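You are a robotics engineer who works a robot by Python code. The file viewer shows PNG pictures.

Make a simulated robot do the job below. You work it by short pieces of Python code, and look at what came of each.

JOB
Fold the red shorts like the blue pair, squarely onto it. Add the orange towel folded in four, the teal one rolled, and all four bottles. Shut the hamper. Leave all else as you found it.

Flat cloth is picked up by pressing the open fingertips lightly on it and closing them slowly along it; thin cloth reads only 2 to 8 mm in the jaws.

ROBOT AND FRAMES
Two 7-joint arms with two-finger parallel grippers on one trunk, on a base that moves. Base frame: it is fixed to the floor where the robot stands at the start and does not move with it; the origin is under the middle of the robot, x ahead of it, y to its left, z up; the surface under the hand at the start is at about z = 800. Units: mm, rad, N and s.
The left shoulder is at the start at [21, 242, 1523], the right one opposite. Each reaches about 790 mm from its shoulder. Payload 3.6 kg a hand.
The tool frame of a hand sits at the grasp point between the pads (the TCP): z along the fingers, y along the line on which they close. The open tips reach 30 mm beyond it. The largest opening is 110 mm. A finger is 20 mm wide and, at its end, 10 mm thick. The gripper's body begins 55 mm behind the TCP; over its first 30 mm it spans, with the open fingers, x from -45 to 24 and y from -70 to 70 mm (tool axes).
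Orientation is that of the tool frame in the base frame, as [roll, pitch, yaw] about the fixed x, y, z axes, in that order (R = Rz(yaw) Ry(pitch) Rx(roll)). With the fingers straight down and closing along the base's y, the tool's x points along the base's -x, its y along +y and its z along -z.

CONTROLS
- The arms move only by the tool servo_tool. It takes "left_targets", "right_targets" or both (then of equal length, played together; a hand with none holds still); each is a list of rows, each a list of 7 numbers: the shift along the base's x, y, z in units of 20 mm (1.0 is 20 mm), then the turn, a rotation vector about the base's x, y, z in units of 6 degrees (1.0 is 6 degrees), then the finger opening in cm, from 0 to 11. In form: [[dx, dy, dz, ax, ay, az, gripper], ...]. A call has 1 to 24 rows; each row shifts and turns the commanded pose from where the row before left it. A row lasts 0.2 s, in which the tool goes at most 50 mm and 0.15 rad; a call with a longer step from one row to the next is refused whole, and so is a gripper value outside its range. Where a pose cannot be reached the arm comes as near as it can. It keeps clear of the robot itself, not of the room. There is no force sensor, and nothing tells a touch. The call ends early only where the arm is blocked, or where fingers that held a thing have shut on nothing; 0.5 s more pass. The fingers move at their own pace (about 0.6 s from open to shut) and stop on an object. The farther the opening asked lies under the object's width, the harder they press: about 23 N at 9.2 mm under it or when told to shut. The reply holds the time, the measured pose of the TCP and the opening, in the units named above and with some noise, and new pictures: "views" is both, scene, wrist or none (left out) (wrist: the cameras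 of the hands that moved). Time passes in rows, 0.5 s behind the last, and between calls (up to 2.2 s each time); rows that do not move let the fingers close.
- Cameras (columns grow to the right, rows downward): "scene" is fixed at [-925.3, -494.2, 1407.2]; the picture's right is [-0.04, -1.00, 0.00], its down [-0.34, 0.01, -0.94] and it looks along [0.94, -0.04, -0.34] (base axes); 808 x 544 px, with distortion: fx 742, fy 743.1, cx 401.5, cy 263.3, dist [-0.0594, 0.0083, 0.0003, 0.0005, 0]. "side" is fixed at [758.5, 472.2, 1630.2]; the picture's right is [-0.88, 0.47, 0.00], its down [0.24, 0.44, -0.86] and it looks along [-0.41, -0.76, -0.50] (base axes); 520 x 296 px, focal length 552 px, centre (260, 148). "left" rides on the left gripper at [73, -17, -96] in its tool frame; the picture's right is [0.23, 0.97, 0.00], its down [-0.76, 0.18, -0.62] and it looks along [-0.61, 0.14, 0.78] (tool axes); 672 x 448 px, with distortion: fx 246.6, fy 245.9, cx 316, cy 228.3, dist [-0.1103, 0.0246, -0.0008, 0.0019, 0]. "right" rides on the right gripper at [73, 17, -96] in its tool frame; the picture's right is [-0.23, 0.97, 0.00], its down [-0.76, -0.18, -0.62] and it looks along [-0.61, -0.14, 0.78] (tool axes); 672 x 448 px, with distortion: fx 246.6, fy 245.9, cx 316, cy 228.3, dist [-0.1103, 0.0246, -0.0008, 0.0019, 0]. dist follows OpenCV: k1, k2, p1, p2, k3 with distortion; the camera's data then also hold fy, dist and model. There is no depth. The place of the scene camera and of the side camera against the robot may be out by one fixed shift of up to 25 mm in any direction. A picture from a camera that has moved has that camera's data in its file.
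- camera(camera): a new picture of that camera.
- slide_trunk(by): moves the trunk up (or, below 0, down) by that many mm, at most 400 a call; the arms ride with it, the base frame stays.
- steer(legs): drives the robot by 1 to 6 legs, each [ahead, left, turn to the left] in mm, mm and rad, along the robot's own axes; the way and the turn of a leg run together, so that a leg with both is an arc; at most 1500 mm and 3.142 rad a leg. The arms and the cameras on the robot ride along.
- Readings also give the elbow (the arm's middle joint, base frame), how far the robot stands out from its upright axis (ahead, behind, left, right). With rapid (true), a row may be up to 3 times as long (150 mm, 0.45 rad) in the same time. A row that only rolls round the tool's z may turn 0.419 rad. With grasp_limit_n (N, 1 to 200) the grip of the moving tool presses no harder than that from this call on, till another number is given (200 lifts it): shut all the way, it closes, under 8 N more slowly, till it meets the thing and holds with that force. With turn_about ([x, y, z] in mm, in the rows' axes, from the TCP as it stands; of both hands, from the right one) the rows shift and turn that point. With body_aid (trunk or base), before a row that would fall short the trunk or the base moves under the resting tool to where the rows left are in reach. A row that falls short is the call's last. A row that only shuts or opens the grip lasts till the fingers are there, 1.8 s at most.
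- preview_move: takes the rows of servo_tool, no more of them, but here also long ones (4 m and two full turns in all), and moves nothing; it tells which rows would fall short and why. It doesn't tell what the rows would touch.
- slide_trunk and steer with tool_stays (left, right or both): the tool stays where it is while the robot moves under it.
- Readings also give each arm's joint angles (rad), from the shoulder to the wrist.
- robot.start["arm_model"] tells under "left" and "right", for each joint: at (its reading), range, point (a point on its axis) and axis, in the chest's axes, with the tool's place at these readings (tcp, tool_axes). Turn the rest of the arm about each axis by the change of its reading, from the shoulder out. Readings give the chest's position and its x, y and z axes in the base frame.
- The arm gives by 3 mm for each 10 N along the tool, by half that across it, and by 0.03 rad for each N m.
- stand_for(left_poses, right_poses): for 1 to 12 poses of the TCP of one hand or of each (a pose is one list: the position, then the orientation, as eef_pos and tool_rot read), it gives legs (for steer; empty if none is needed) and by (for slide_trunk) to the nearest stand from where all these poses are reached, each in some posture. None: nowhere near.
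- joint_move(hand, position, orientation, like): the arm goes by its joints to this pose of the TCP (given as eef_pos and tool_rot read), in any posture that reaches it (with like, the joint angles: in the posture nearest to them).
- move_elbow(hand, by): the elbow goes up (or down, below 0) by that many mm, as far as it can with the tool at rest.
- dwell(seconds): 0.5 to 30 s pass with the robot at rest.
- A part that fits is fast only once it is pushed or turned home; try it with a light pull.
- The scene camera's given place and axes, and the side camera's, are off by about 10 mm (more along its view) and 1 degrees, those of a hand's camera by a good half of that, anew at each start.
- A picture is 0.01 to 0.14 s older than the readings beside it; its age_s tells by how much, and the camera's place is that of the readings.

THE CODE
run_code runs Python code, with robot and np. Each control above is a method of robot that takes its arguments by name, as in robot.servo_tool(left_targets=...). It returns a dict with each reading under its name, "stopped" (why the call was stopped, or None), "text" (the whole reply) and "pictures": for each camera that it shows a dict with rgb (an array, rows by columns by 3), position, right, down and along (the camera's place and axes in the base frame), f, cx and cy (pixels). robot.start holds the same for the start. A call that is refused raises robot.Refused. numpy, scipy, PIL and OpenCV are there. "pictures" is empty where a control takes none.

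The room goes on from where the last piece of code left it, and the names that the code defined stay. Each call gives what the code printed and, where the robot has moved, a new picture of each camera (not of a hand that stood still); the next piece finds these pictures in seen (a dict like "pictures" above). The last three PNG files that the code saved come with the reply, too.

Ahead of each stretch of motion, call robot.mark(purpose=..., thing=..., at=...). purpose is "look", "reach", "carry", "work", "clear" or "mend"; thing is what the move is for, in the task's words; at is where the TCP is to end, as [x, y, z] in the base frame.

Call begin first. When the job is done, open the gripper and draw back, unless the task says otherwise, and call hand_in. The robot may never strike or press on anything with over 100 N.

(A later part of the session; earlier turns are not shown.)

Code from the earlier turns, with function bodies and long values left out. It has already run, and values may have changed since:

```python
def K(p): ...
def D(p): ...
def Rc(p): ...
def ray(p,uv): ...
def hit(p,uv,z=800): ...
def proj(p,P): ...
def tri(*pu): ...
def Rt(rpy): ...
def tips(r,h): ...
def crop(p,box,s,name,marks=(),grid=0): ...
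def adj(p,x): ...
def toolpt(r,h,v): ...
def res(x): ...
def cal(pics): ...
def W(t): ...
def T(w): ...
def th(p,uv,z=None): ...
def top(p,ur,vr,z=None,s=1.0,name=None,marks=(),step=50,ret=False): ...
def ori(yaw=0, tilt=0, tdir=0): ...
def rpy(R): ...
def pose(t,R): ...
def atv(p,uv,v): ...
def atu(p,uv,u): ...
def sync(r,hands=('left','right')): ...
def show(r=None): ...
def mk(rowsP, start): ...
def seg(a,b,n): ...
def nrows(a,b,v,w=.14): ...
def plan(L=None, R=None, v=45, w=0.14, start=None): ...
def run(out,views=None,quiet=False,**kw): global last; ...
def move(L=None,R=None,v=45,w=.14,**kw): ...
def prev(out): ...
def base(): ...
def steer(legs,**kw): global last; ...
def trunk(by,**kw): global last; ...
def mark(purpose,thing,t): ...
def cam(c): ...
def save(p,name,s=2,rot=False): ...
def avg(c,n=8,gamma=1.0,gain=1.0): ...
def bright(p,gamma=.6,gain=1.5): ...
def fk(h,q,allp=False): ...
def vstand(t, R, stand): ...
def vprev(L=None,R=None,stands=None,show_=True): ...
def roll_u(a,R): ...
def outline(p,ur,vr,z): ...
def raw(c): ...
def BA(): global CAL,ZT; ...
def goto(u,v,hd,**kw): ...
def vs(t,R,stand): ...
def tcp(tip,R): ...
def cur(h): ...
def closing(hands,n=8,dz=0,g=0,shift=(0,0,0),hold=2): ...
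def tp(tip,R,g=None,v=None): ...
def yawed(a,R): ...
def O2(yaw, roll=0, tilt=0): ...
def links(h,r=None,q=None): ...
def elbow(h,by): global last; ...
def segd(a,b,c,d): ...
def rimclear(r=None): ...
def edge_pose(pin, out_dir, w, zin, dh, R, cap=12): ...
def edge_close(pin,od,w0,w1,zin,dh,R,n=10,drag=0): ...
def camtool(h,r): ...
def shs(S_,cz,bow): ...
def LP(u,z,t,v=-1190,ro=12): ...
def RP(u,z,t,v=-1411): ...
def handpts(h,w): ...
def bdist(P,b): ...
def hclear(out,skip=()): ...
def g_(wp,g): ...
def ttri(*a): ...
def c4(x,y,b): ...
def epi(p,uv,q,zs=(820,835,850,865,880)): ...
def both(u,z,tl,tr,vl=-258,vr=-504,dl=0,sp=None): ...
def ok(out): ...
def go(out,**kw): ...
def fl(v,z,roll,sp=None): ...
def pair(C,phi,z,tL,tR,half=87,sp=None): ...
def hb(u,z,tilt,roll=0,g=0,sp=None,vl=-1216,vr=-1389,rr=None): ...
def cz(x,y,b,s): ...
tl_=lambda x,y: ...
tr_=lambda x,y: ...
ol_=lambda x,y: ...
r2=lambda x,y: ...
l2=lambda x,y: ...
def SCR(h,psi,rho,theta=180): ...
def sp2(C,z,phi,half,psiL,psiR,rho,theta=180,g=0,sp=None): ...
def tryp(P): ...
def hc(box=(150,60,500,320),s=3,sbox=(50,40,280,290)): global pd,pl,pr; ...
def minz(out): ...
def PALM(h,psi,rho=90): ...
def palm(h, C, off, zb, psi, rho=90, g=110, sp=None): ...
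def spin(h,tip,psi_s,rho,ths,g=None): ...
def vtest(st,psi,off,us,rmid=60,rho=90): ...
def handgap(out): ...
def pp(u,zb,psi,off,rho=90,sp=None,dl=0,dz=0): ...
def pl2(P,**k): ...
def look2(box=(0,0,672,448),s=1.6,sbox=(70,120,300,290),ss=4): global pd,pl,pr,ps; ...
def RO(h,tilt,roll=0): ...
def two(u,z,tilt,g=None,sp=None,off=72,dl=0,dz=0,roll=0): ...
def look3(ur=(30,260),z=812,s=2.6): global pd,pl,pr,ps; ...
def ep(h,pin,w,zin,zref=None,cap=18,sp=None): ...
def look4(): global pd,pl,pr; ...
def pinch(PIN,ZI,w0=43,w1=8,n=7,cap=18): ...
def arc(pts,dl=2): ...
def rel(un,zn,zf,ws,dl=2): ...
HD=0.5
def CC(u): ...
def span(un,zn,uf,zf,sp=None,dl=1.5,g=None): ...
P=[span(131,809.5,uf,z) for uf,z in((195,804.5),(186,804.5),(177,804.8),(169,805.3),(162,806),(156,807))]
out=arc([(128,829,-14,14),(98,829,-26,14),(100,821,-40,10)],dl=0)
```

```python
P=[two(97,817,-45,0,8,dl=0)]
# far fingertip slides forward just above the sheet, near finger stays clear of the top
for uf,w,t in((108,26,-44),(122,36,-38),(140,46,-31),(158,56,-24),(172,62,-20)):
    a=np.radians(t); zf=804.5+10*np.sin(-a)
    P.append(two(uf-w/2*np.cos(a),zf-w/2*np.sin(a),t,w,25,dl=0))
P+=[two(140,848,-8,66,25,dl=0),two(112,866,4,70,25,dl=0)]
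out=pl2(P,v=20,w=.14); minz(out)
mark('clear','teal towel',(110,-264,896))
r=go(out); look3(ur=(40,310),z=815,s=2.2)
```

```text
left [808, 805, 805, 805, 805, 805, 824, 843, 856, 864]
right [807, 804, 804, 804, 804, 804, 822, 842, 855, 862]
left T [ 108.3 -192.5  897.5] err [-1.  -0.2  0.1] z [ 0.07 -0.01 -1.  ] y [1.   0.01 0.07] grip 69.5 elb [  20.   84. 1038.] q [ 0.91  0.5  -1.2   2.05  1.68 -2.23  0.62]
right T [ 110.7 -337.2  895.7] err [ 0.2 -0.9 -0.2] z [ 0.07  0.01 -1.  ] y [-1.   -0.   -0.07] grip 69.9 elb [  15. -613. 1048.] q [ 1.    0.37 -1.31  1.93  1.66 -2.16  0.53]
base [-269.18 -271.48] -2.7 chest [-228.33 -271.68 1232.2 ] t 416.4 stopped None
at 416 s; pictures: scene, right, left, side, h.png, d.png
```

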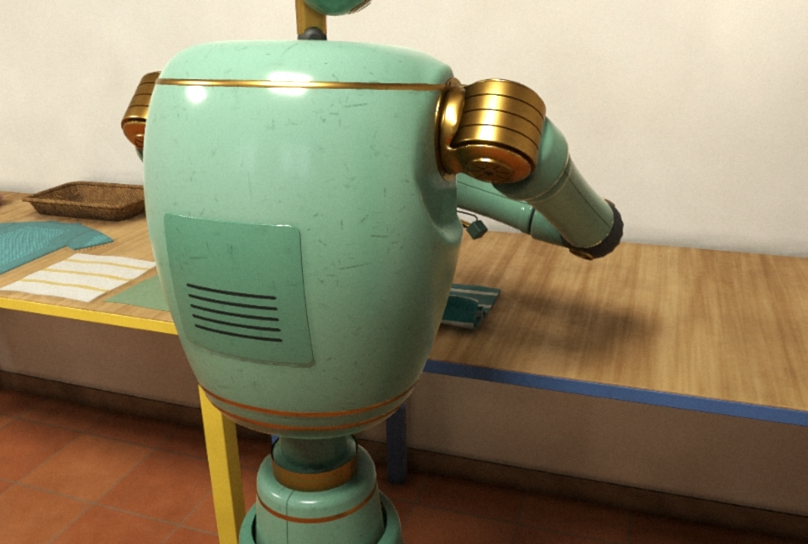

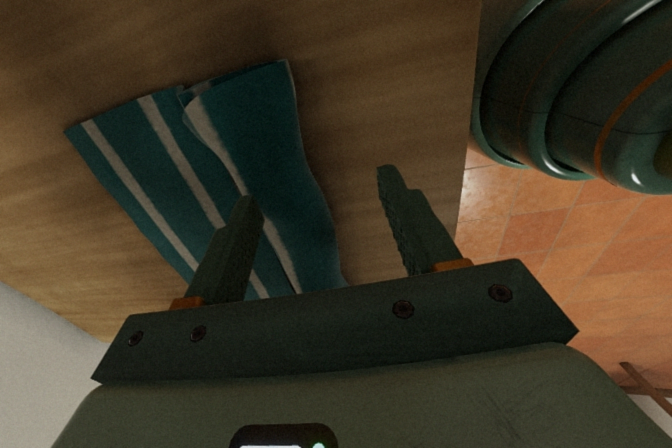

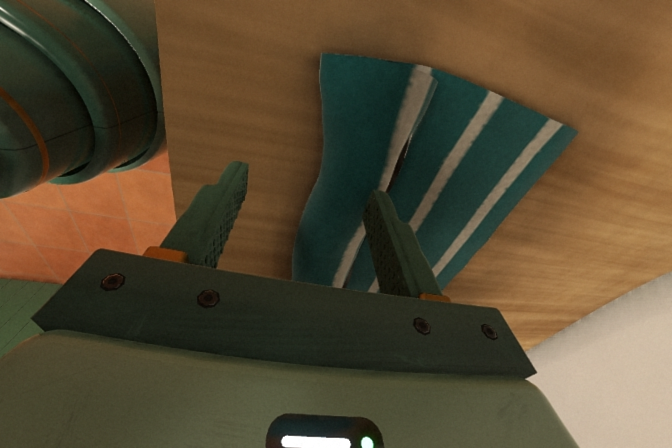

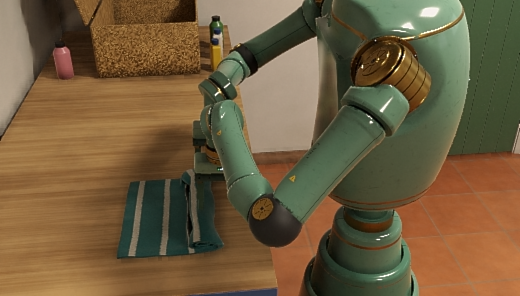

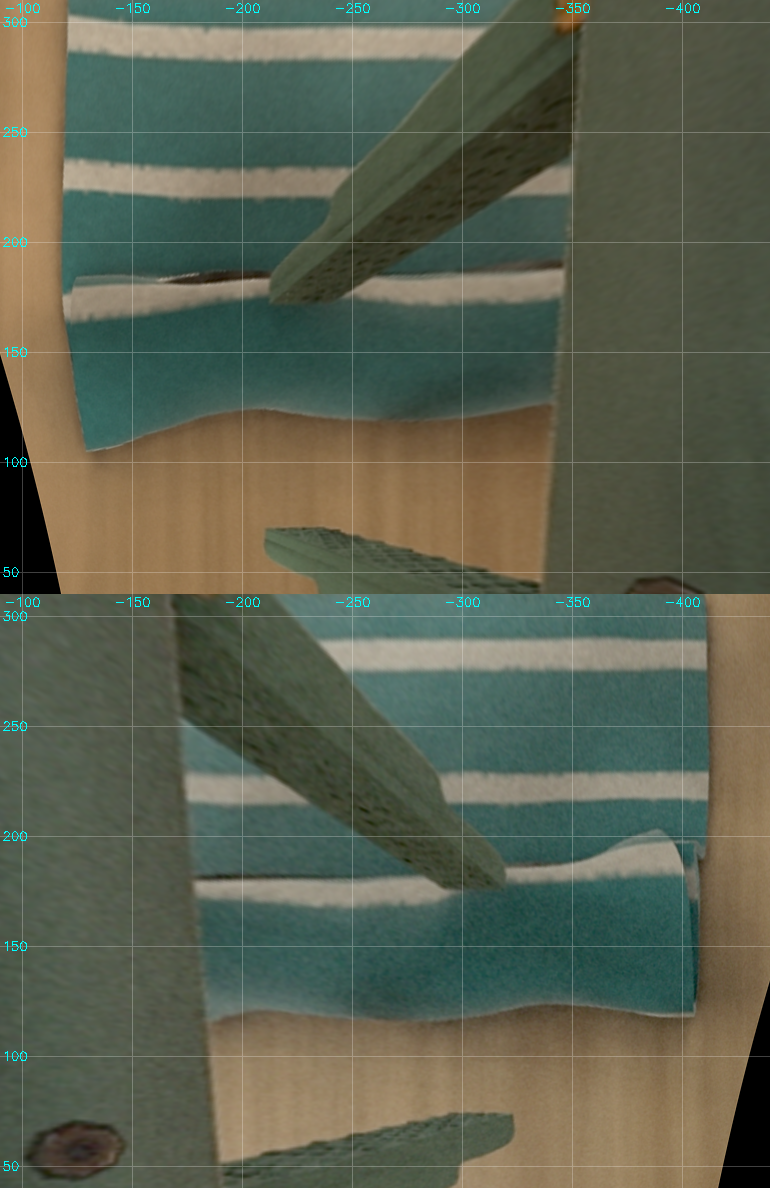

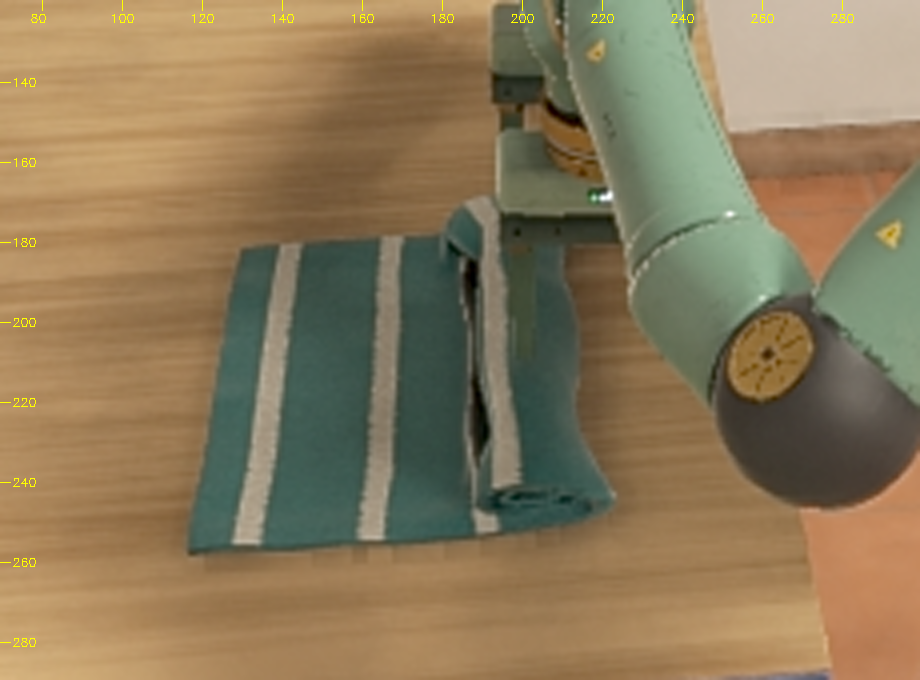

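```python
PIN={'left':(171,-192),'right':(174,-336)}; ZI={'left':824.,'right':822.5}
OD=(-np.cos(np.radians(HD)),-np.sin(np.radians(HD)))
out=plan(**{k:[ep(h,PIN[h],62,ZI[h]+24,ZI[h],cap=35),ep(h,PIN[h],62,ZI[h],sp=7,cap=35)] for k,h in(('L','left'),('R','right'))},v=25)
minz(out); mark('reach','teal towel',(133,-264,842))
r=go(out); look4()
```

```text
left [843, 824, 818, 812, 806, 800]
right [842, 823, 817, 811, 805, 799]
left T [ 130.5 -192.   841.9] err [-1.4  0.3 -0.5] z [ 0.32  0.01 -0.95] y [0.95 0.   0.32] grip 61.8 elb [ -13.   84. 1005.] q [ 0.75  0.5  -1.25  2.    1.1  -2.    0.42]
right T [ 134.7 -335.9  840.5] err [-0.3  0.4 -0.4] z [ 0.32 -0.   -0.95] y [-0.95 -0.   -0.32] grip 61.6 elb [ -15. -611. 1015.] q [ 0.86  0.37 -1.36  1.87  1.12 -1.93  0.37]
base [-269.27 -271.52] -2.7 chest [-228.68 -271.6  1232.3 ] t 418.0 stopped None
at 418 s; pictures: scene, right, left, side, h.png, d.png
```

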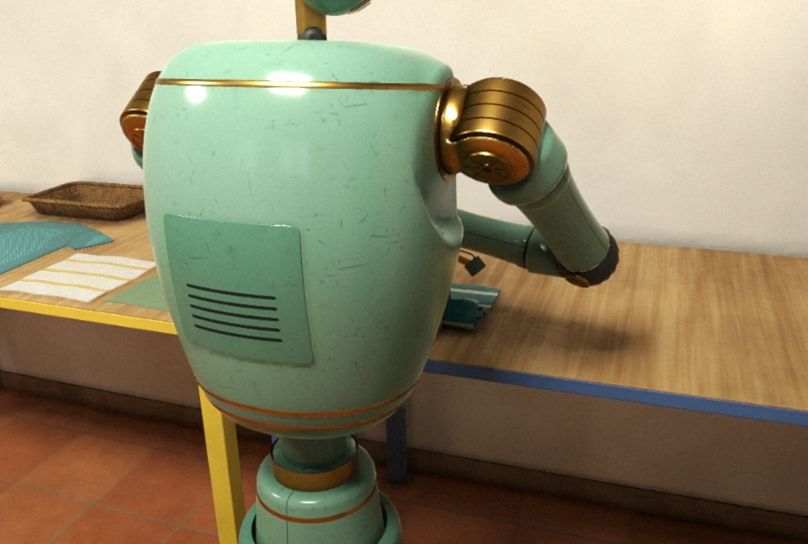

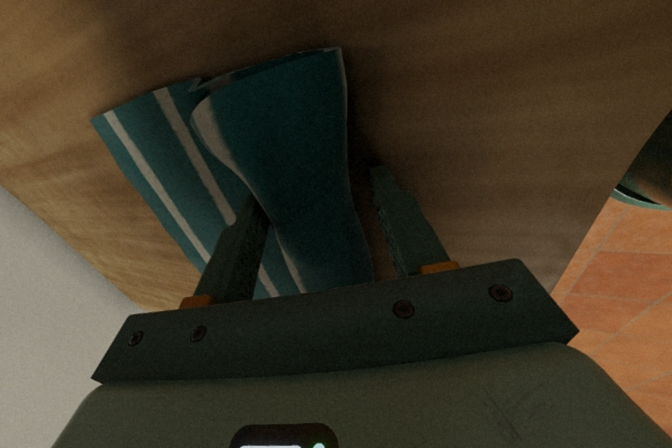

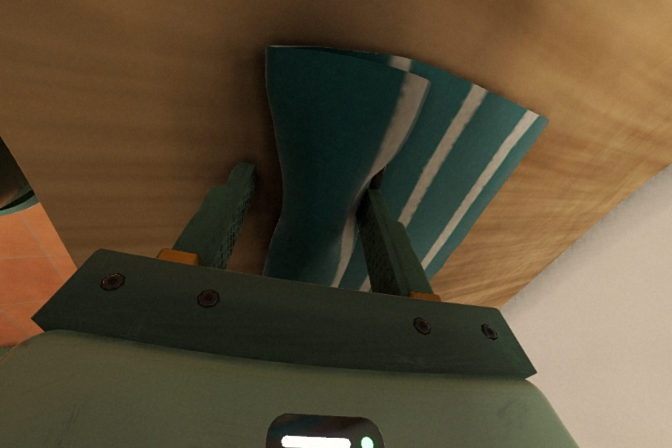

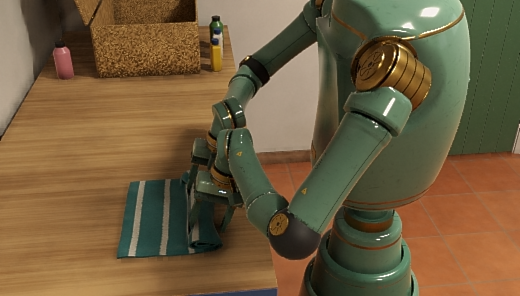

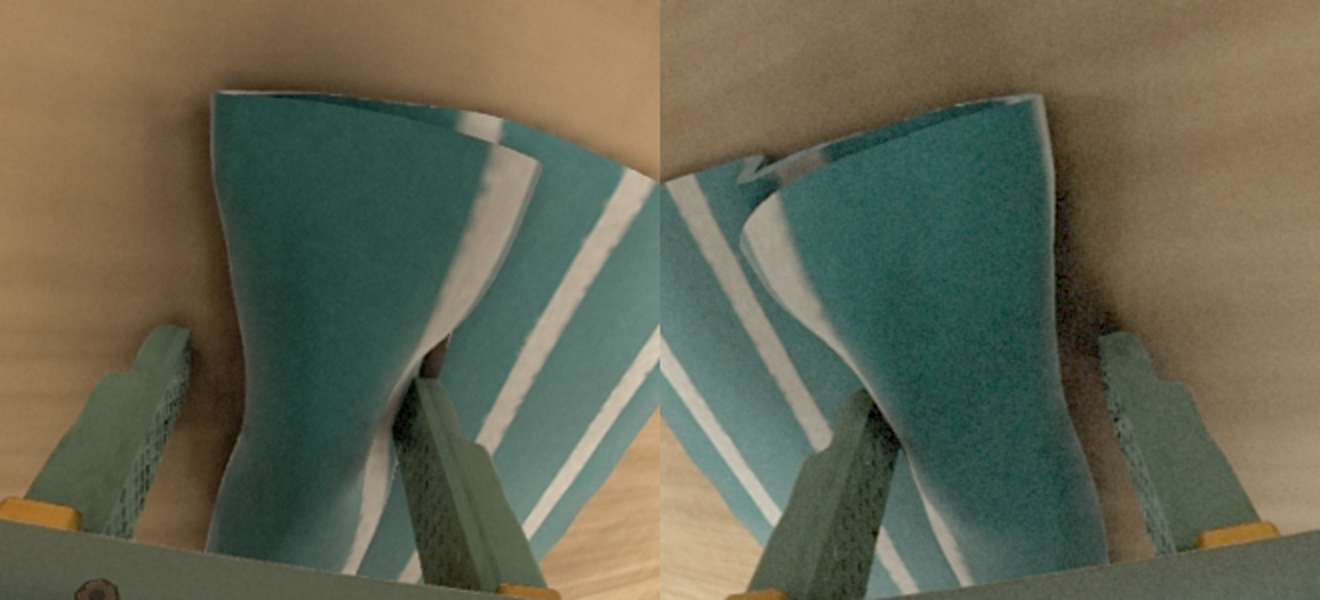

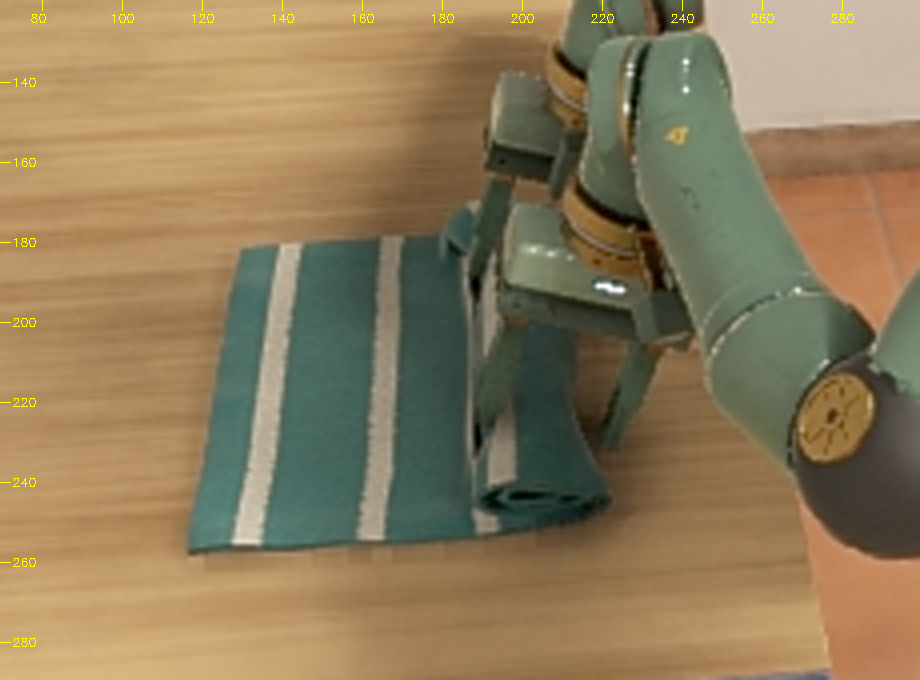

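```python
out={}
for h in('left','right'):
    rows=[]
    for k,w in enumerate((55,48,41,34,28)):
        pin=(PIN[h][0]-1.5*(k+1),PIN[h][1]); a=ep(h,pin,w,ZI[h]-1.0*(k+1),cap=30); rows.append((W(a[0]),a[1],float(w)))
    out[h]=rows+[(rows[-1][0],rows[-1][1],0.)]
minz(out); mark('work','teal towel',(140,-264,838))
r=go(out,grasp_limit_n=10); look4()
```

```text
left [800, 800, 800, 800, 800, 805]
right [799, 799, 799, 799, 799, 804]
left T [ 134.9 -192.8  839.2] err [-1.9 -0.6  0.7] z [ 0.48 -0.   -0.88] y [0.88 0.   0.48] grip 19.6 elb [-23.  89. 999.] q [ 0.71  0.51 -1.31  2.03  0.84 -1.92  0.43]
right T [ 140.  -336.4  836.8] err [ 0.2 -0.2 -0.2] z [ 0.48  0.01 -0.88] y [-0.88 -0.01 -0.48] grip 17.1 elb [ -27. -617. 1008.] q [ 0.83  0.4  -1.42  1.92  0.87 -1.85  0.38]
base [-269.27 -271.52] -2.7 chest [-228.97 -271.4  1232.3 ] t 421.9 stopped None
at 422 s; pictures: scene, right, left, side, h.png, d.png
```

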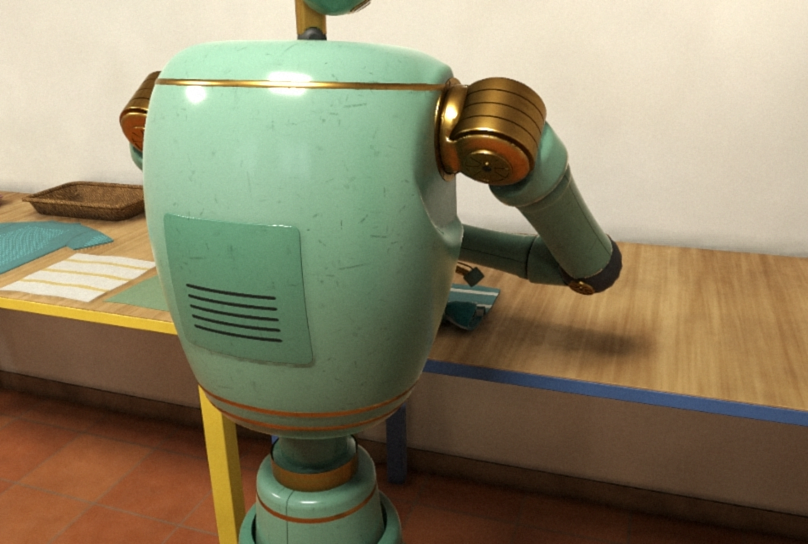

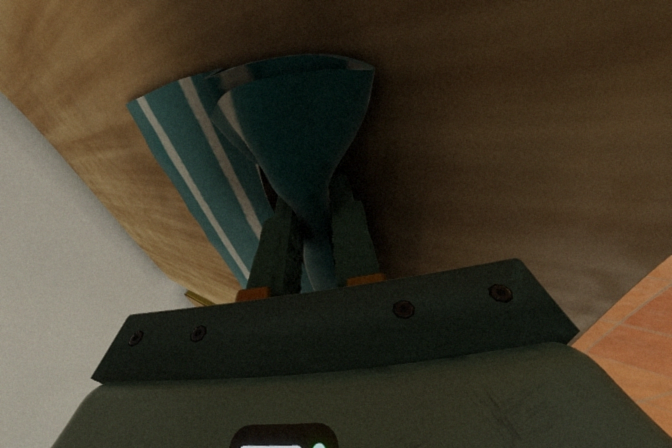

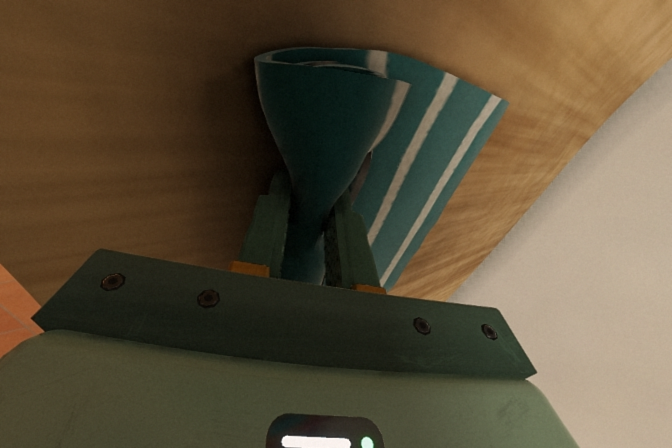

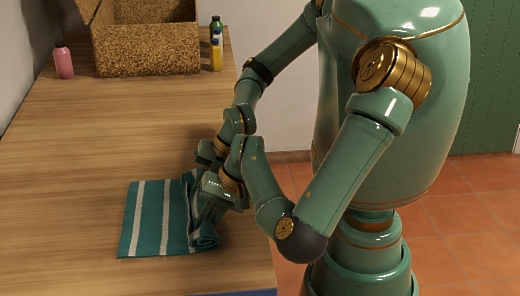

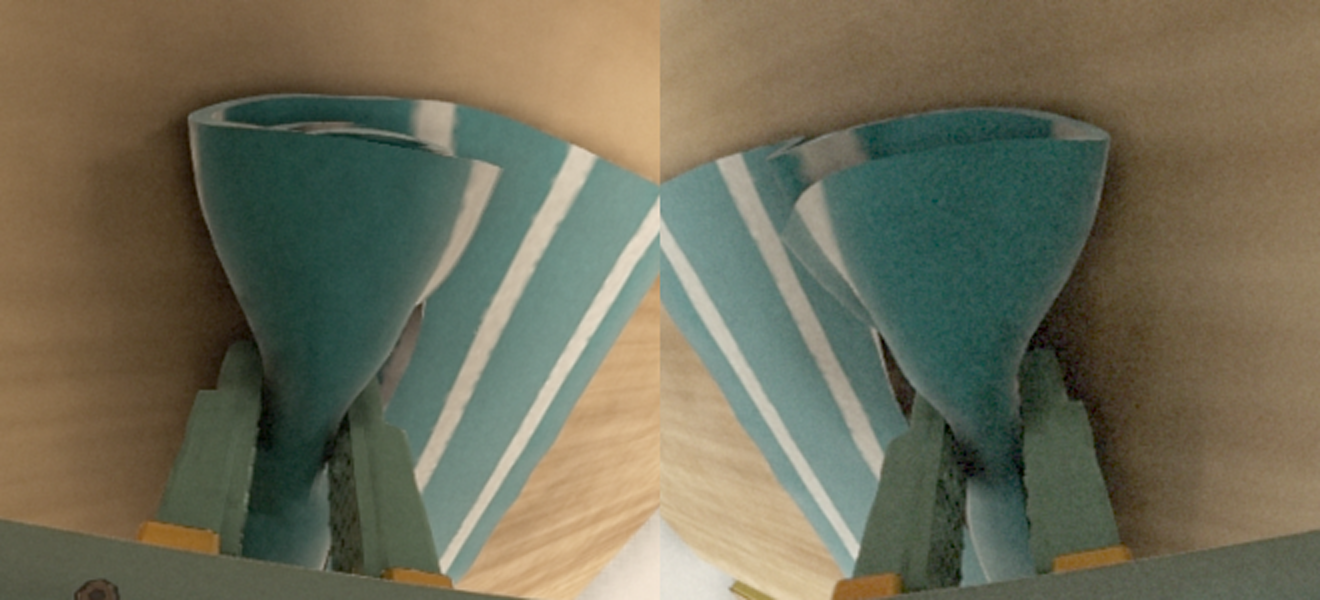

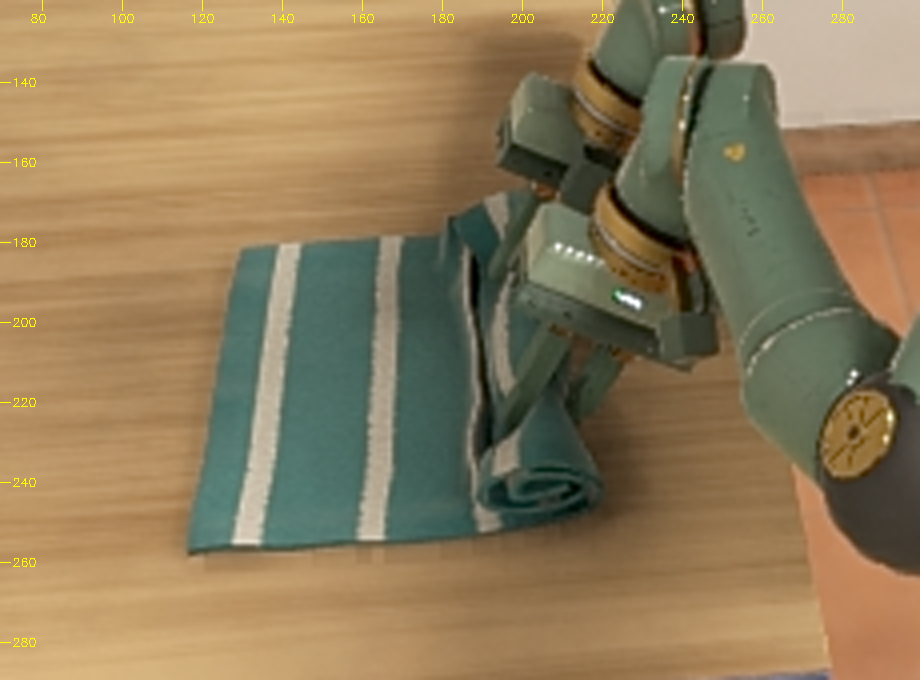

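```python
out=arc([(130,825,15,15),(94,827,-4,15),(90,823,-22,14),(93,819,-38,12)],dl=0); minz(out)
mark('work','teal towel',(111,-264,843))
r=go(out); look4()
```

```text
left [811, 816, 822, 824, 826, 827, 824, 821, 819, 816, 814, 811]
right [809, 815, 821, 823, 825, 826, 822, 820, 817, 815, 812, 810]
left T [ 109.9 -192.6  844.8] err [-0.9 -0.2  0.7] z [-0.62 -0.01 -0.79] y [ 0.79  0.   -0.62] grip 18.1 elb [  44.   29. 1041.] q [ 0.98  0.32 -1.24  1.31  2.33 -2.33  0.3 ]
right T [ 112.5 -336.6  842.2] err [ 0.4 -0.3 -0.4] z [-0.61 -0.01 -0.79] y [-0.79 -0.01  0.61] grip 14.6 elb [  36. -543. 1055.] q [ 1.06  0.14 -1.34  1.13  2.32 -2.3   0.2 ]
base [-269.27 -271.52] -2.7 chest [-228.92 -271.27 1232.8 ] t 425.2 stopped None
at 425 s; pictures: scene, right, left, side, h.png, d.png
```

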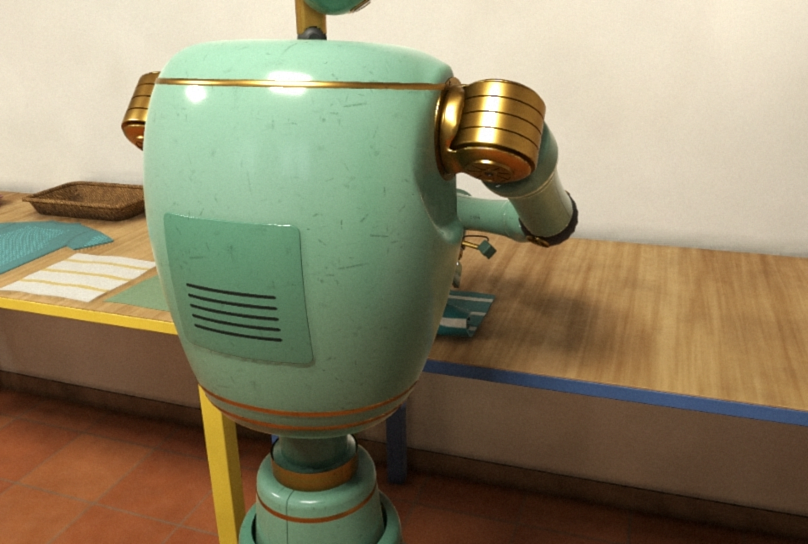

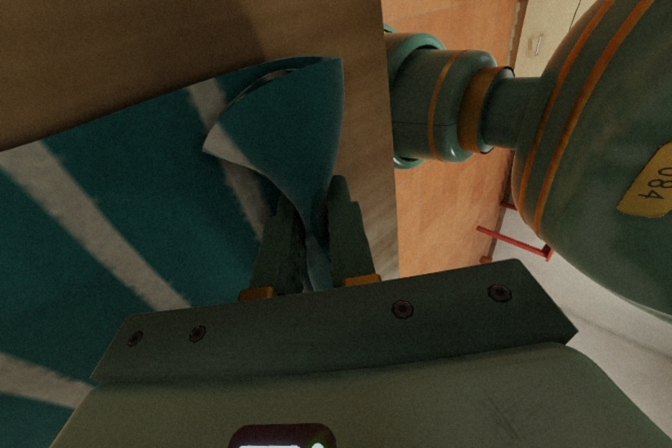

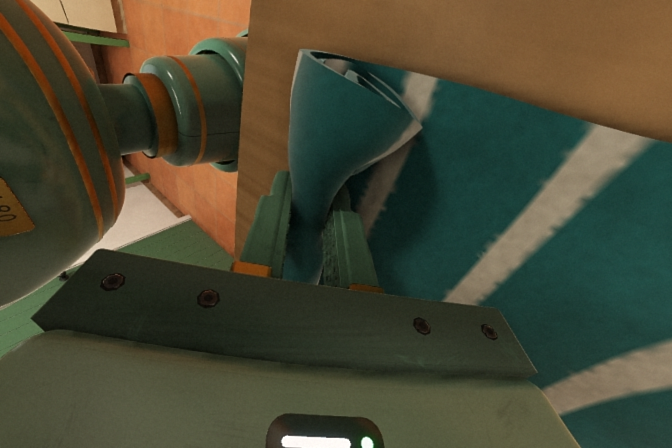

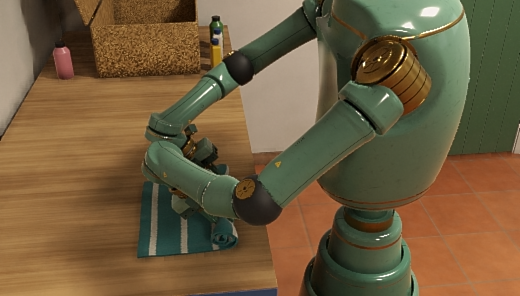

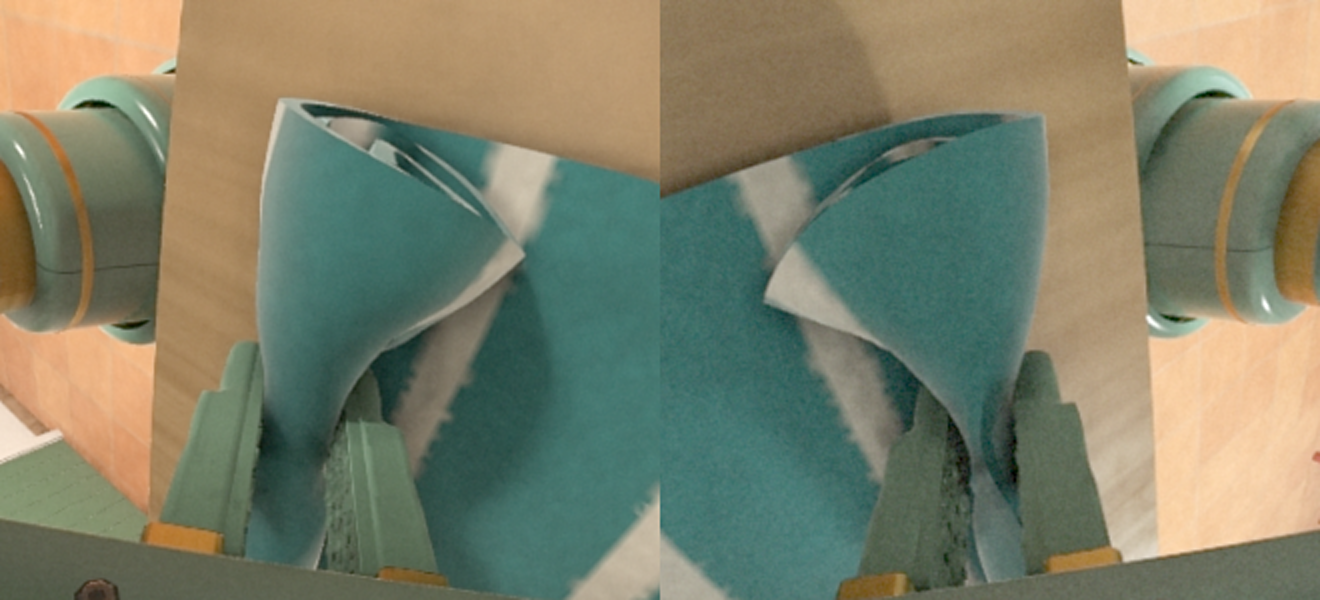

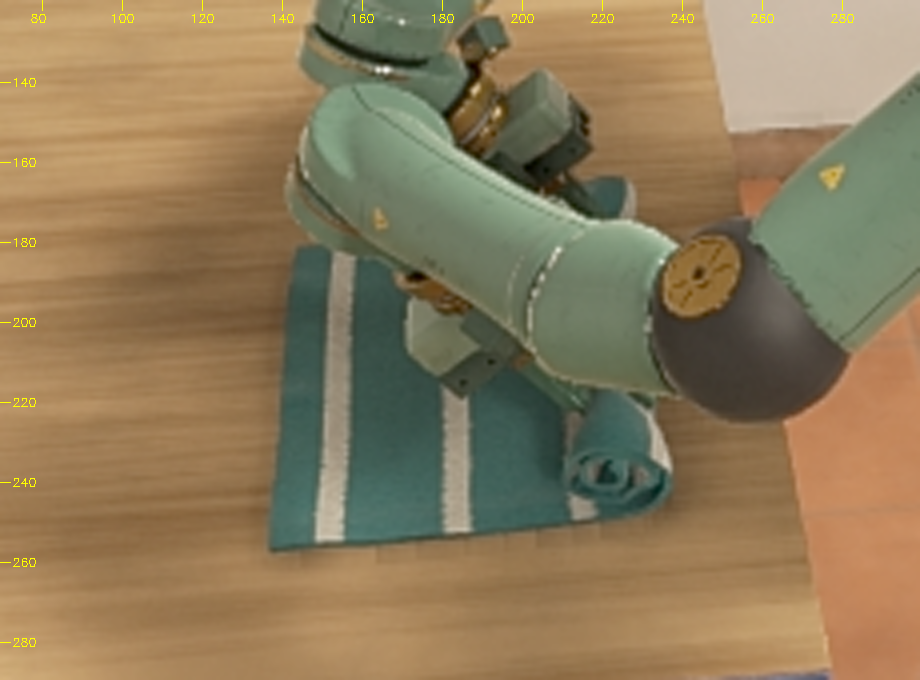

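```python
P=[span(86,825,uf,zf,25,dl=0) for uf,zf in((106,811),(116,812),(128,812.5),(140,813),(152,814))]
P+=[two(116,845,-4,68,22,dl=0),two(96,868,10,52,22,dl=0)]
out=pl2(P,v=20,w=.14); minz(out)
mark('clear','teal towel',(91,-264,897))
r=go(out); look3(ur=(40,310),z=820,s=2.2)
```

```text
left [806, 807, 809, 811, 812, 813, 828, 843, 855, 863]
right [805, 806, 808, 809, 810, 812, 827, 841, 854, 861]
left T [  88.8 -193.7  898.9] err [-1.4 -1.2 -0.1] z [ 0.17 -0.   -0.99] y [0.99 0.01 0.17] grip 52.2 elb [  11.   88. 1029.] q [ 0.87  0.51 -1.25  2.17  1.56 -2.28  0.72]
right T [  91.6 -337.5  897. ] err [ 0.2 -0.9 -0.5] z [ 0.17 -0.   -0.98] y [-0.98 -0.01 -0.17] grip 51.9 elb [   6. -618. 1042.] q [ 0.98  0.39 -1.36  2.05  1.55 -2.19  0.63]
base [-269.27 -271.52] -2.7 chest [-228.66 -271.38 1232.2 ] t 428.2 stopped None
at 428 s; pictures: scene, right, left, side, h.png, d.png
```

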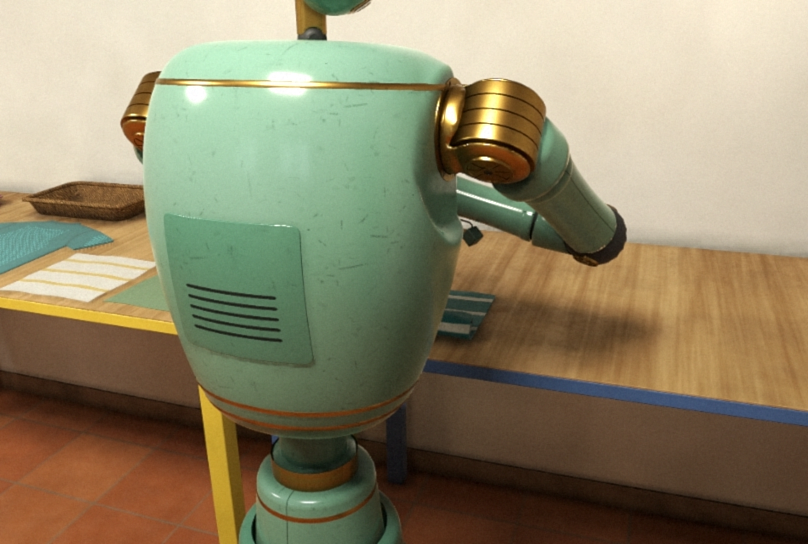

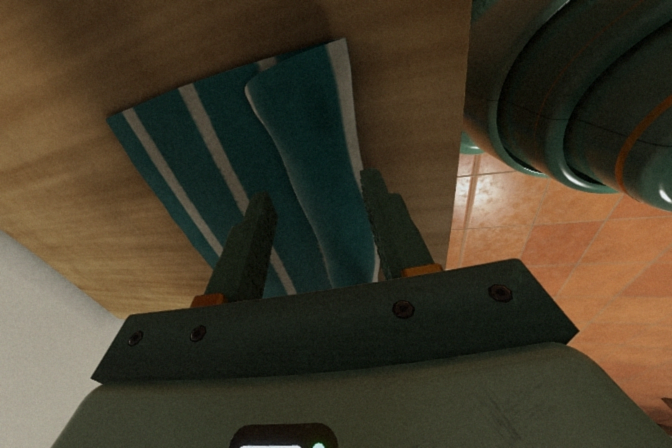

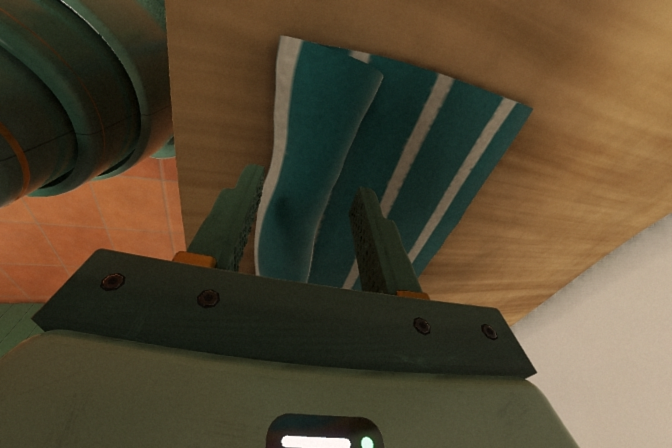

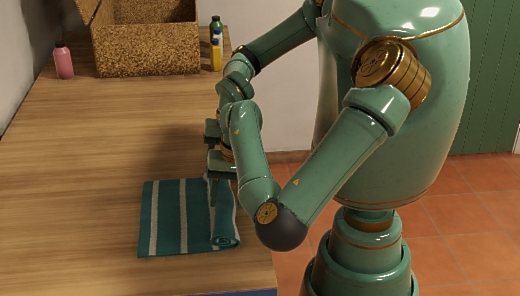

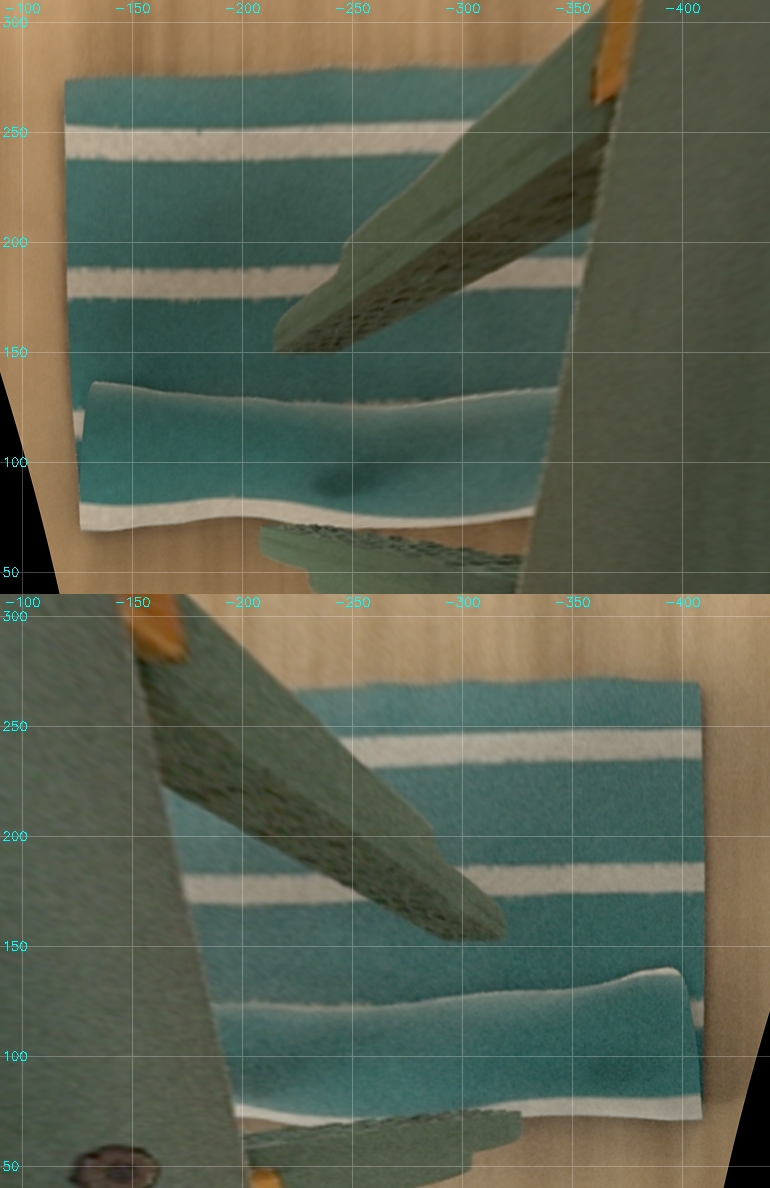

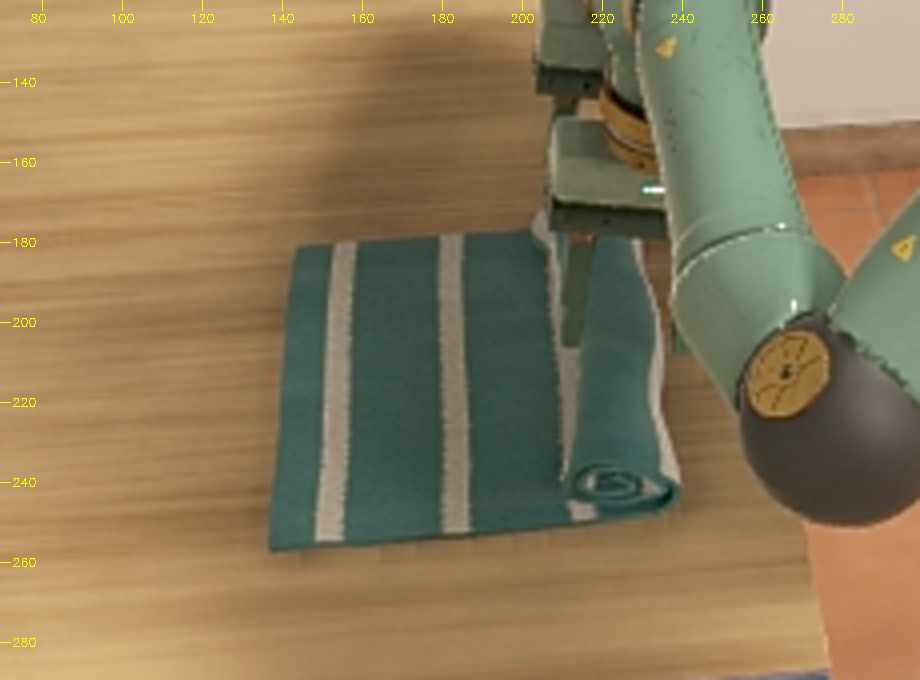

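```python
PIN={'left':(103,-192),'right':(102,-336)}; ZI={'left':825.5,'right':824.}
out=plan(**{k:[ep(h,PIN[h],48,ZI[h]+22,ZI[h],cap=30),ep(h,PIN[h],48,ZI[h],sp=8,cap=30)] for k,h in(('L','left'),('R','right'))},v=25)
minz(out); mark('reach','teal towel',(69,-264,841))
r=go(out); look4()
```

```text
left [842, 822, 815, 808, 800]
right [840, 821, 813, 806, 799]
left T [  66.9 -193.5  843. ] err [-1.6 -1.2  0.6] z [ 0.43  0.   -0.9 ] y [0.9  0.01 0.43] grip 48.5 elb [-32.  94. 996.] q [ 0.69  0.53 -1.43  2.2   0.94 -2.11  0.68]
right T [  66.8 -336.8  840.7] err [-0.7 -0.5 -0.2] z [ 0.43  0.   -0.9 ] y [-0.9  -0.   -0.43] grip 47.9 elb [ -34. -626. 1005.] q [ 0.81  0.43 -1.54  2.11  0.96 -2.05  0.64]
base [-269.31 -271.42] -2.7 chest [-229.01 -271.3  1232.3 ] t 429.7 stopped None
at 430 s; pictures: scene, right, left, side, h.png, d.png
```

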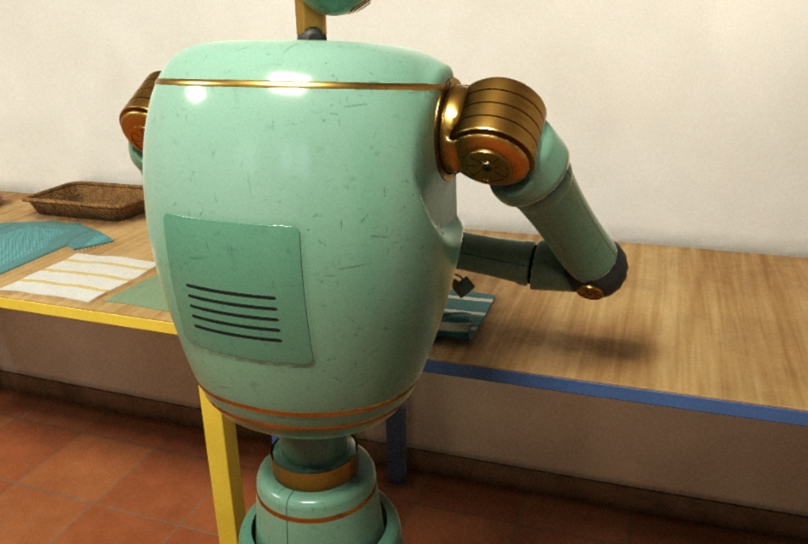

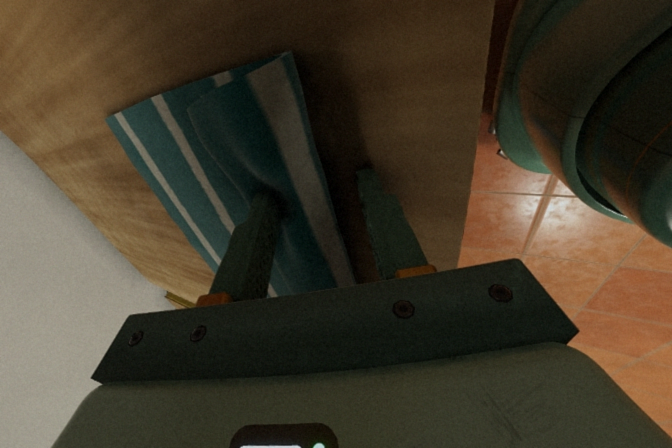

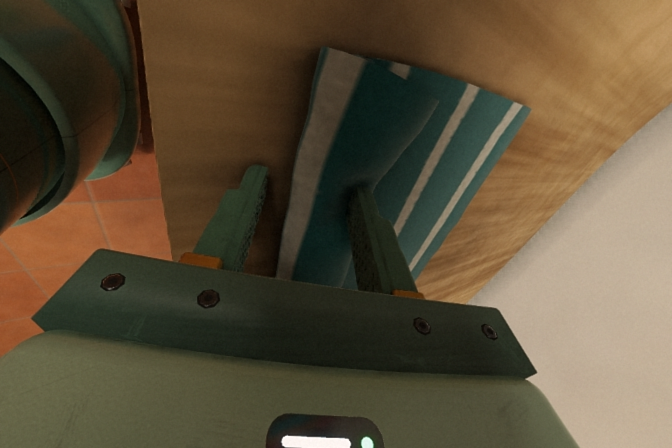

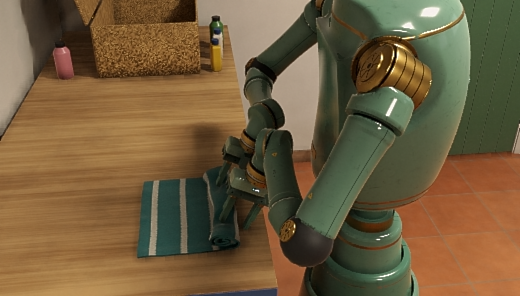

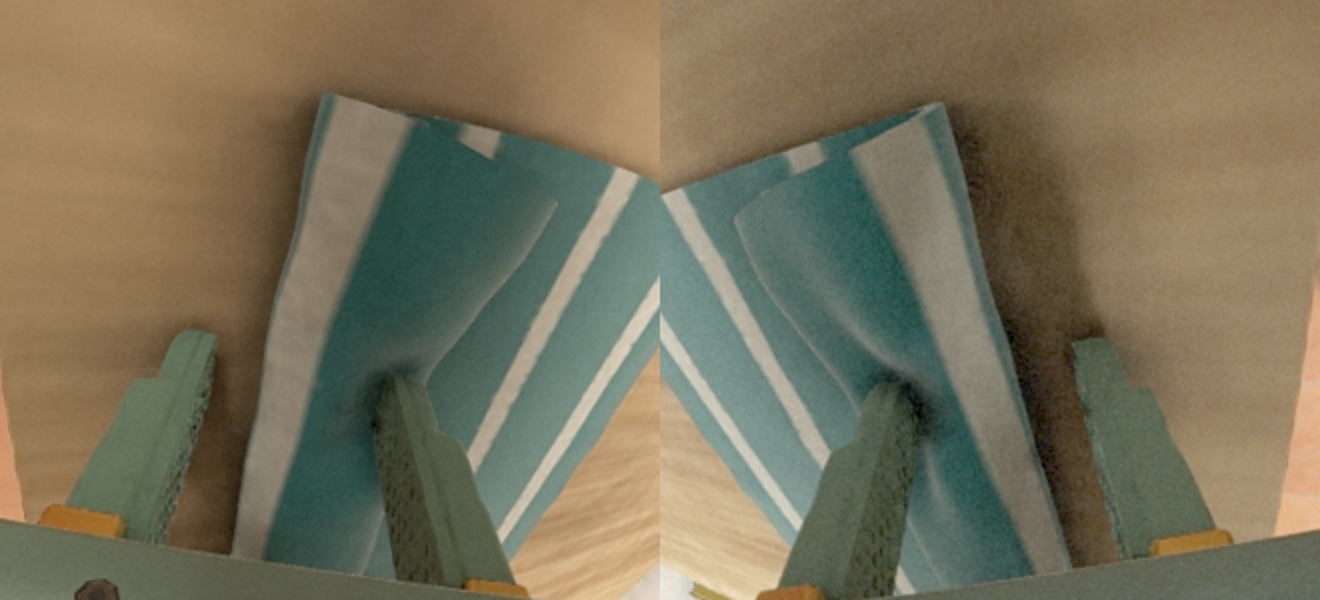

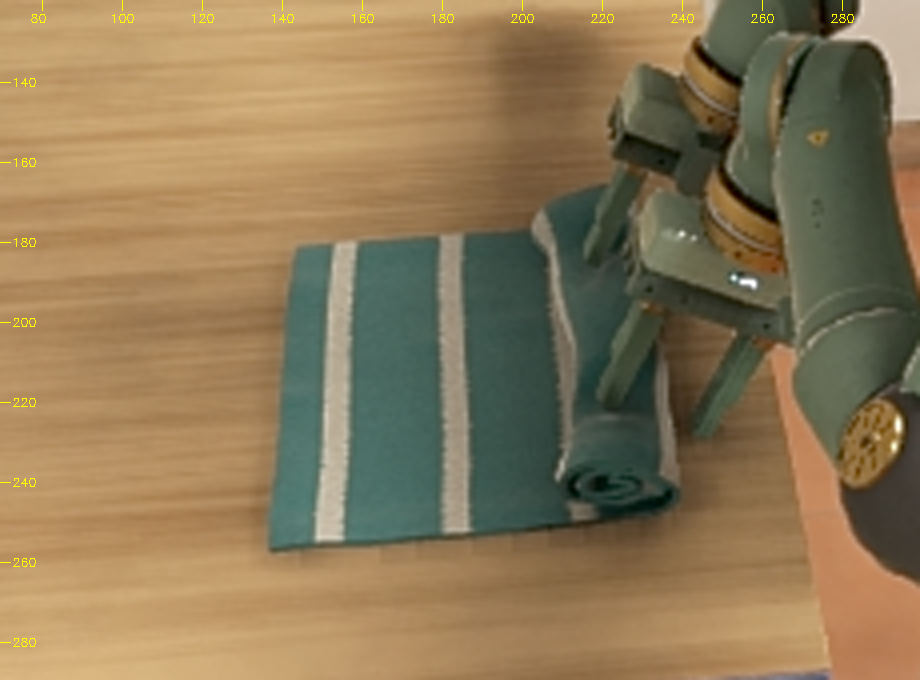

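```python
ZI={'left':824.,'right':822.5}
out=pinch(PIN,ZI,48,18,5,36); out={h:o[1:] for h,o in out.items()}; minz(out)
mark('work','teal towel',(80,-264,841))
r=go(out); look4()
```

```text
left [800, 800, 800, 804, 807, 810]
right [799, 799, 799, 802, 806, 808]
left T [  76.8 -193.4  843.4] err [-1.3 -1.2  0.4] z [ 0.59  0.   -0.81] y [0.81 0.01 0.59] grip 19.9 elb [-38.  96. 993.] q [ 0.68  0.54 -1.51  2.19  0.67 -2.07  0.69]
right T [  77.5 -336.9  841.7] err [ 0.5 -0.7  0.2] z [ 0.59  0.   -0.81] y [-0.81 -0.   -0.59] grip 19.6 elb [ -40. -627. 1001.] q [ 0.79  0.43 -1.61  2.11  0.71 -2.01  0.67]
base [-269.27 -271.52] -2.7 chest [-229.07 -271.43 1232.3 ] t 432.9 stopped None
at 433 s; pictures: scene, right, left, side, h.png, d.png
```

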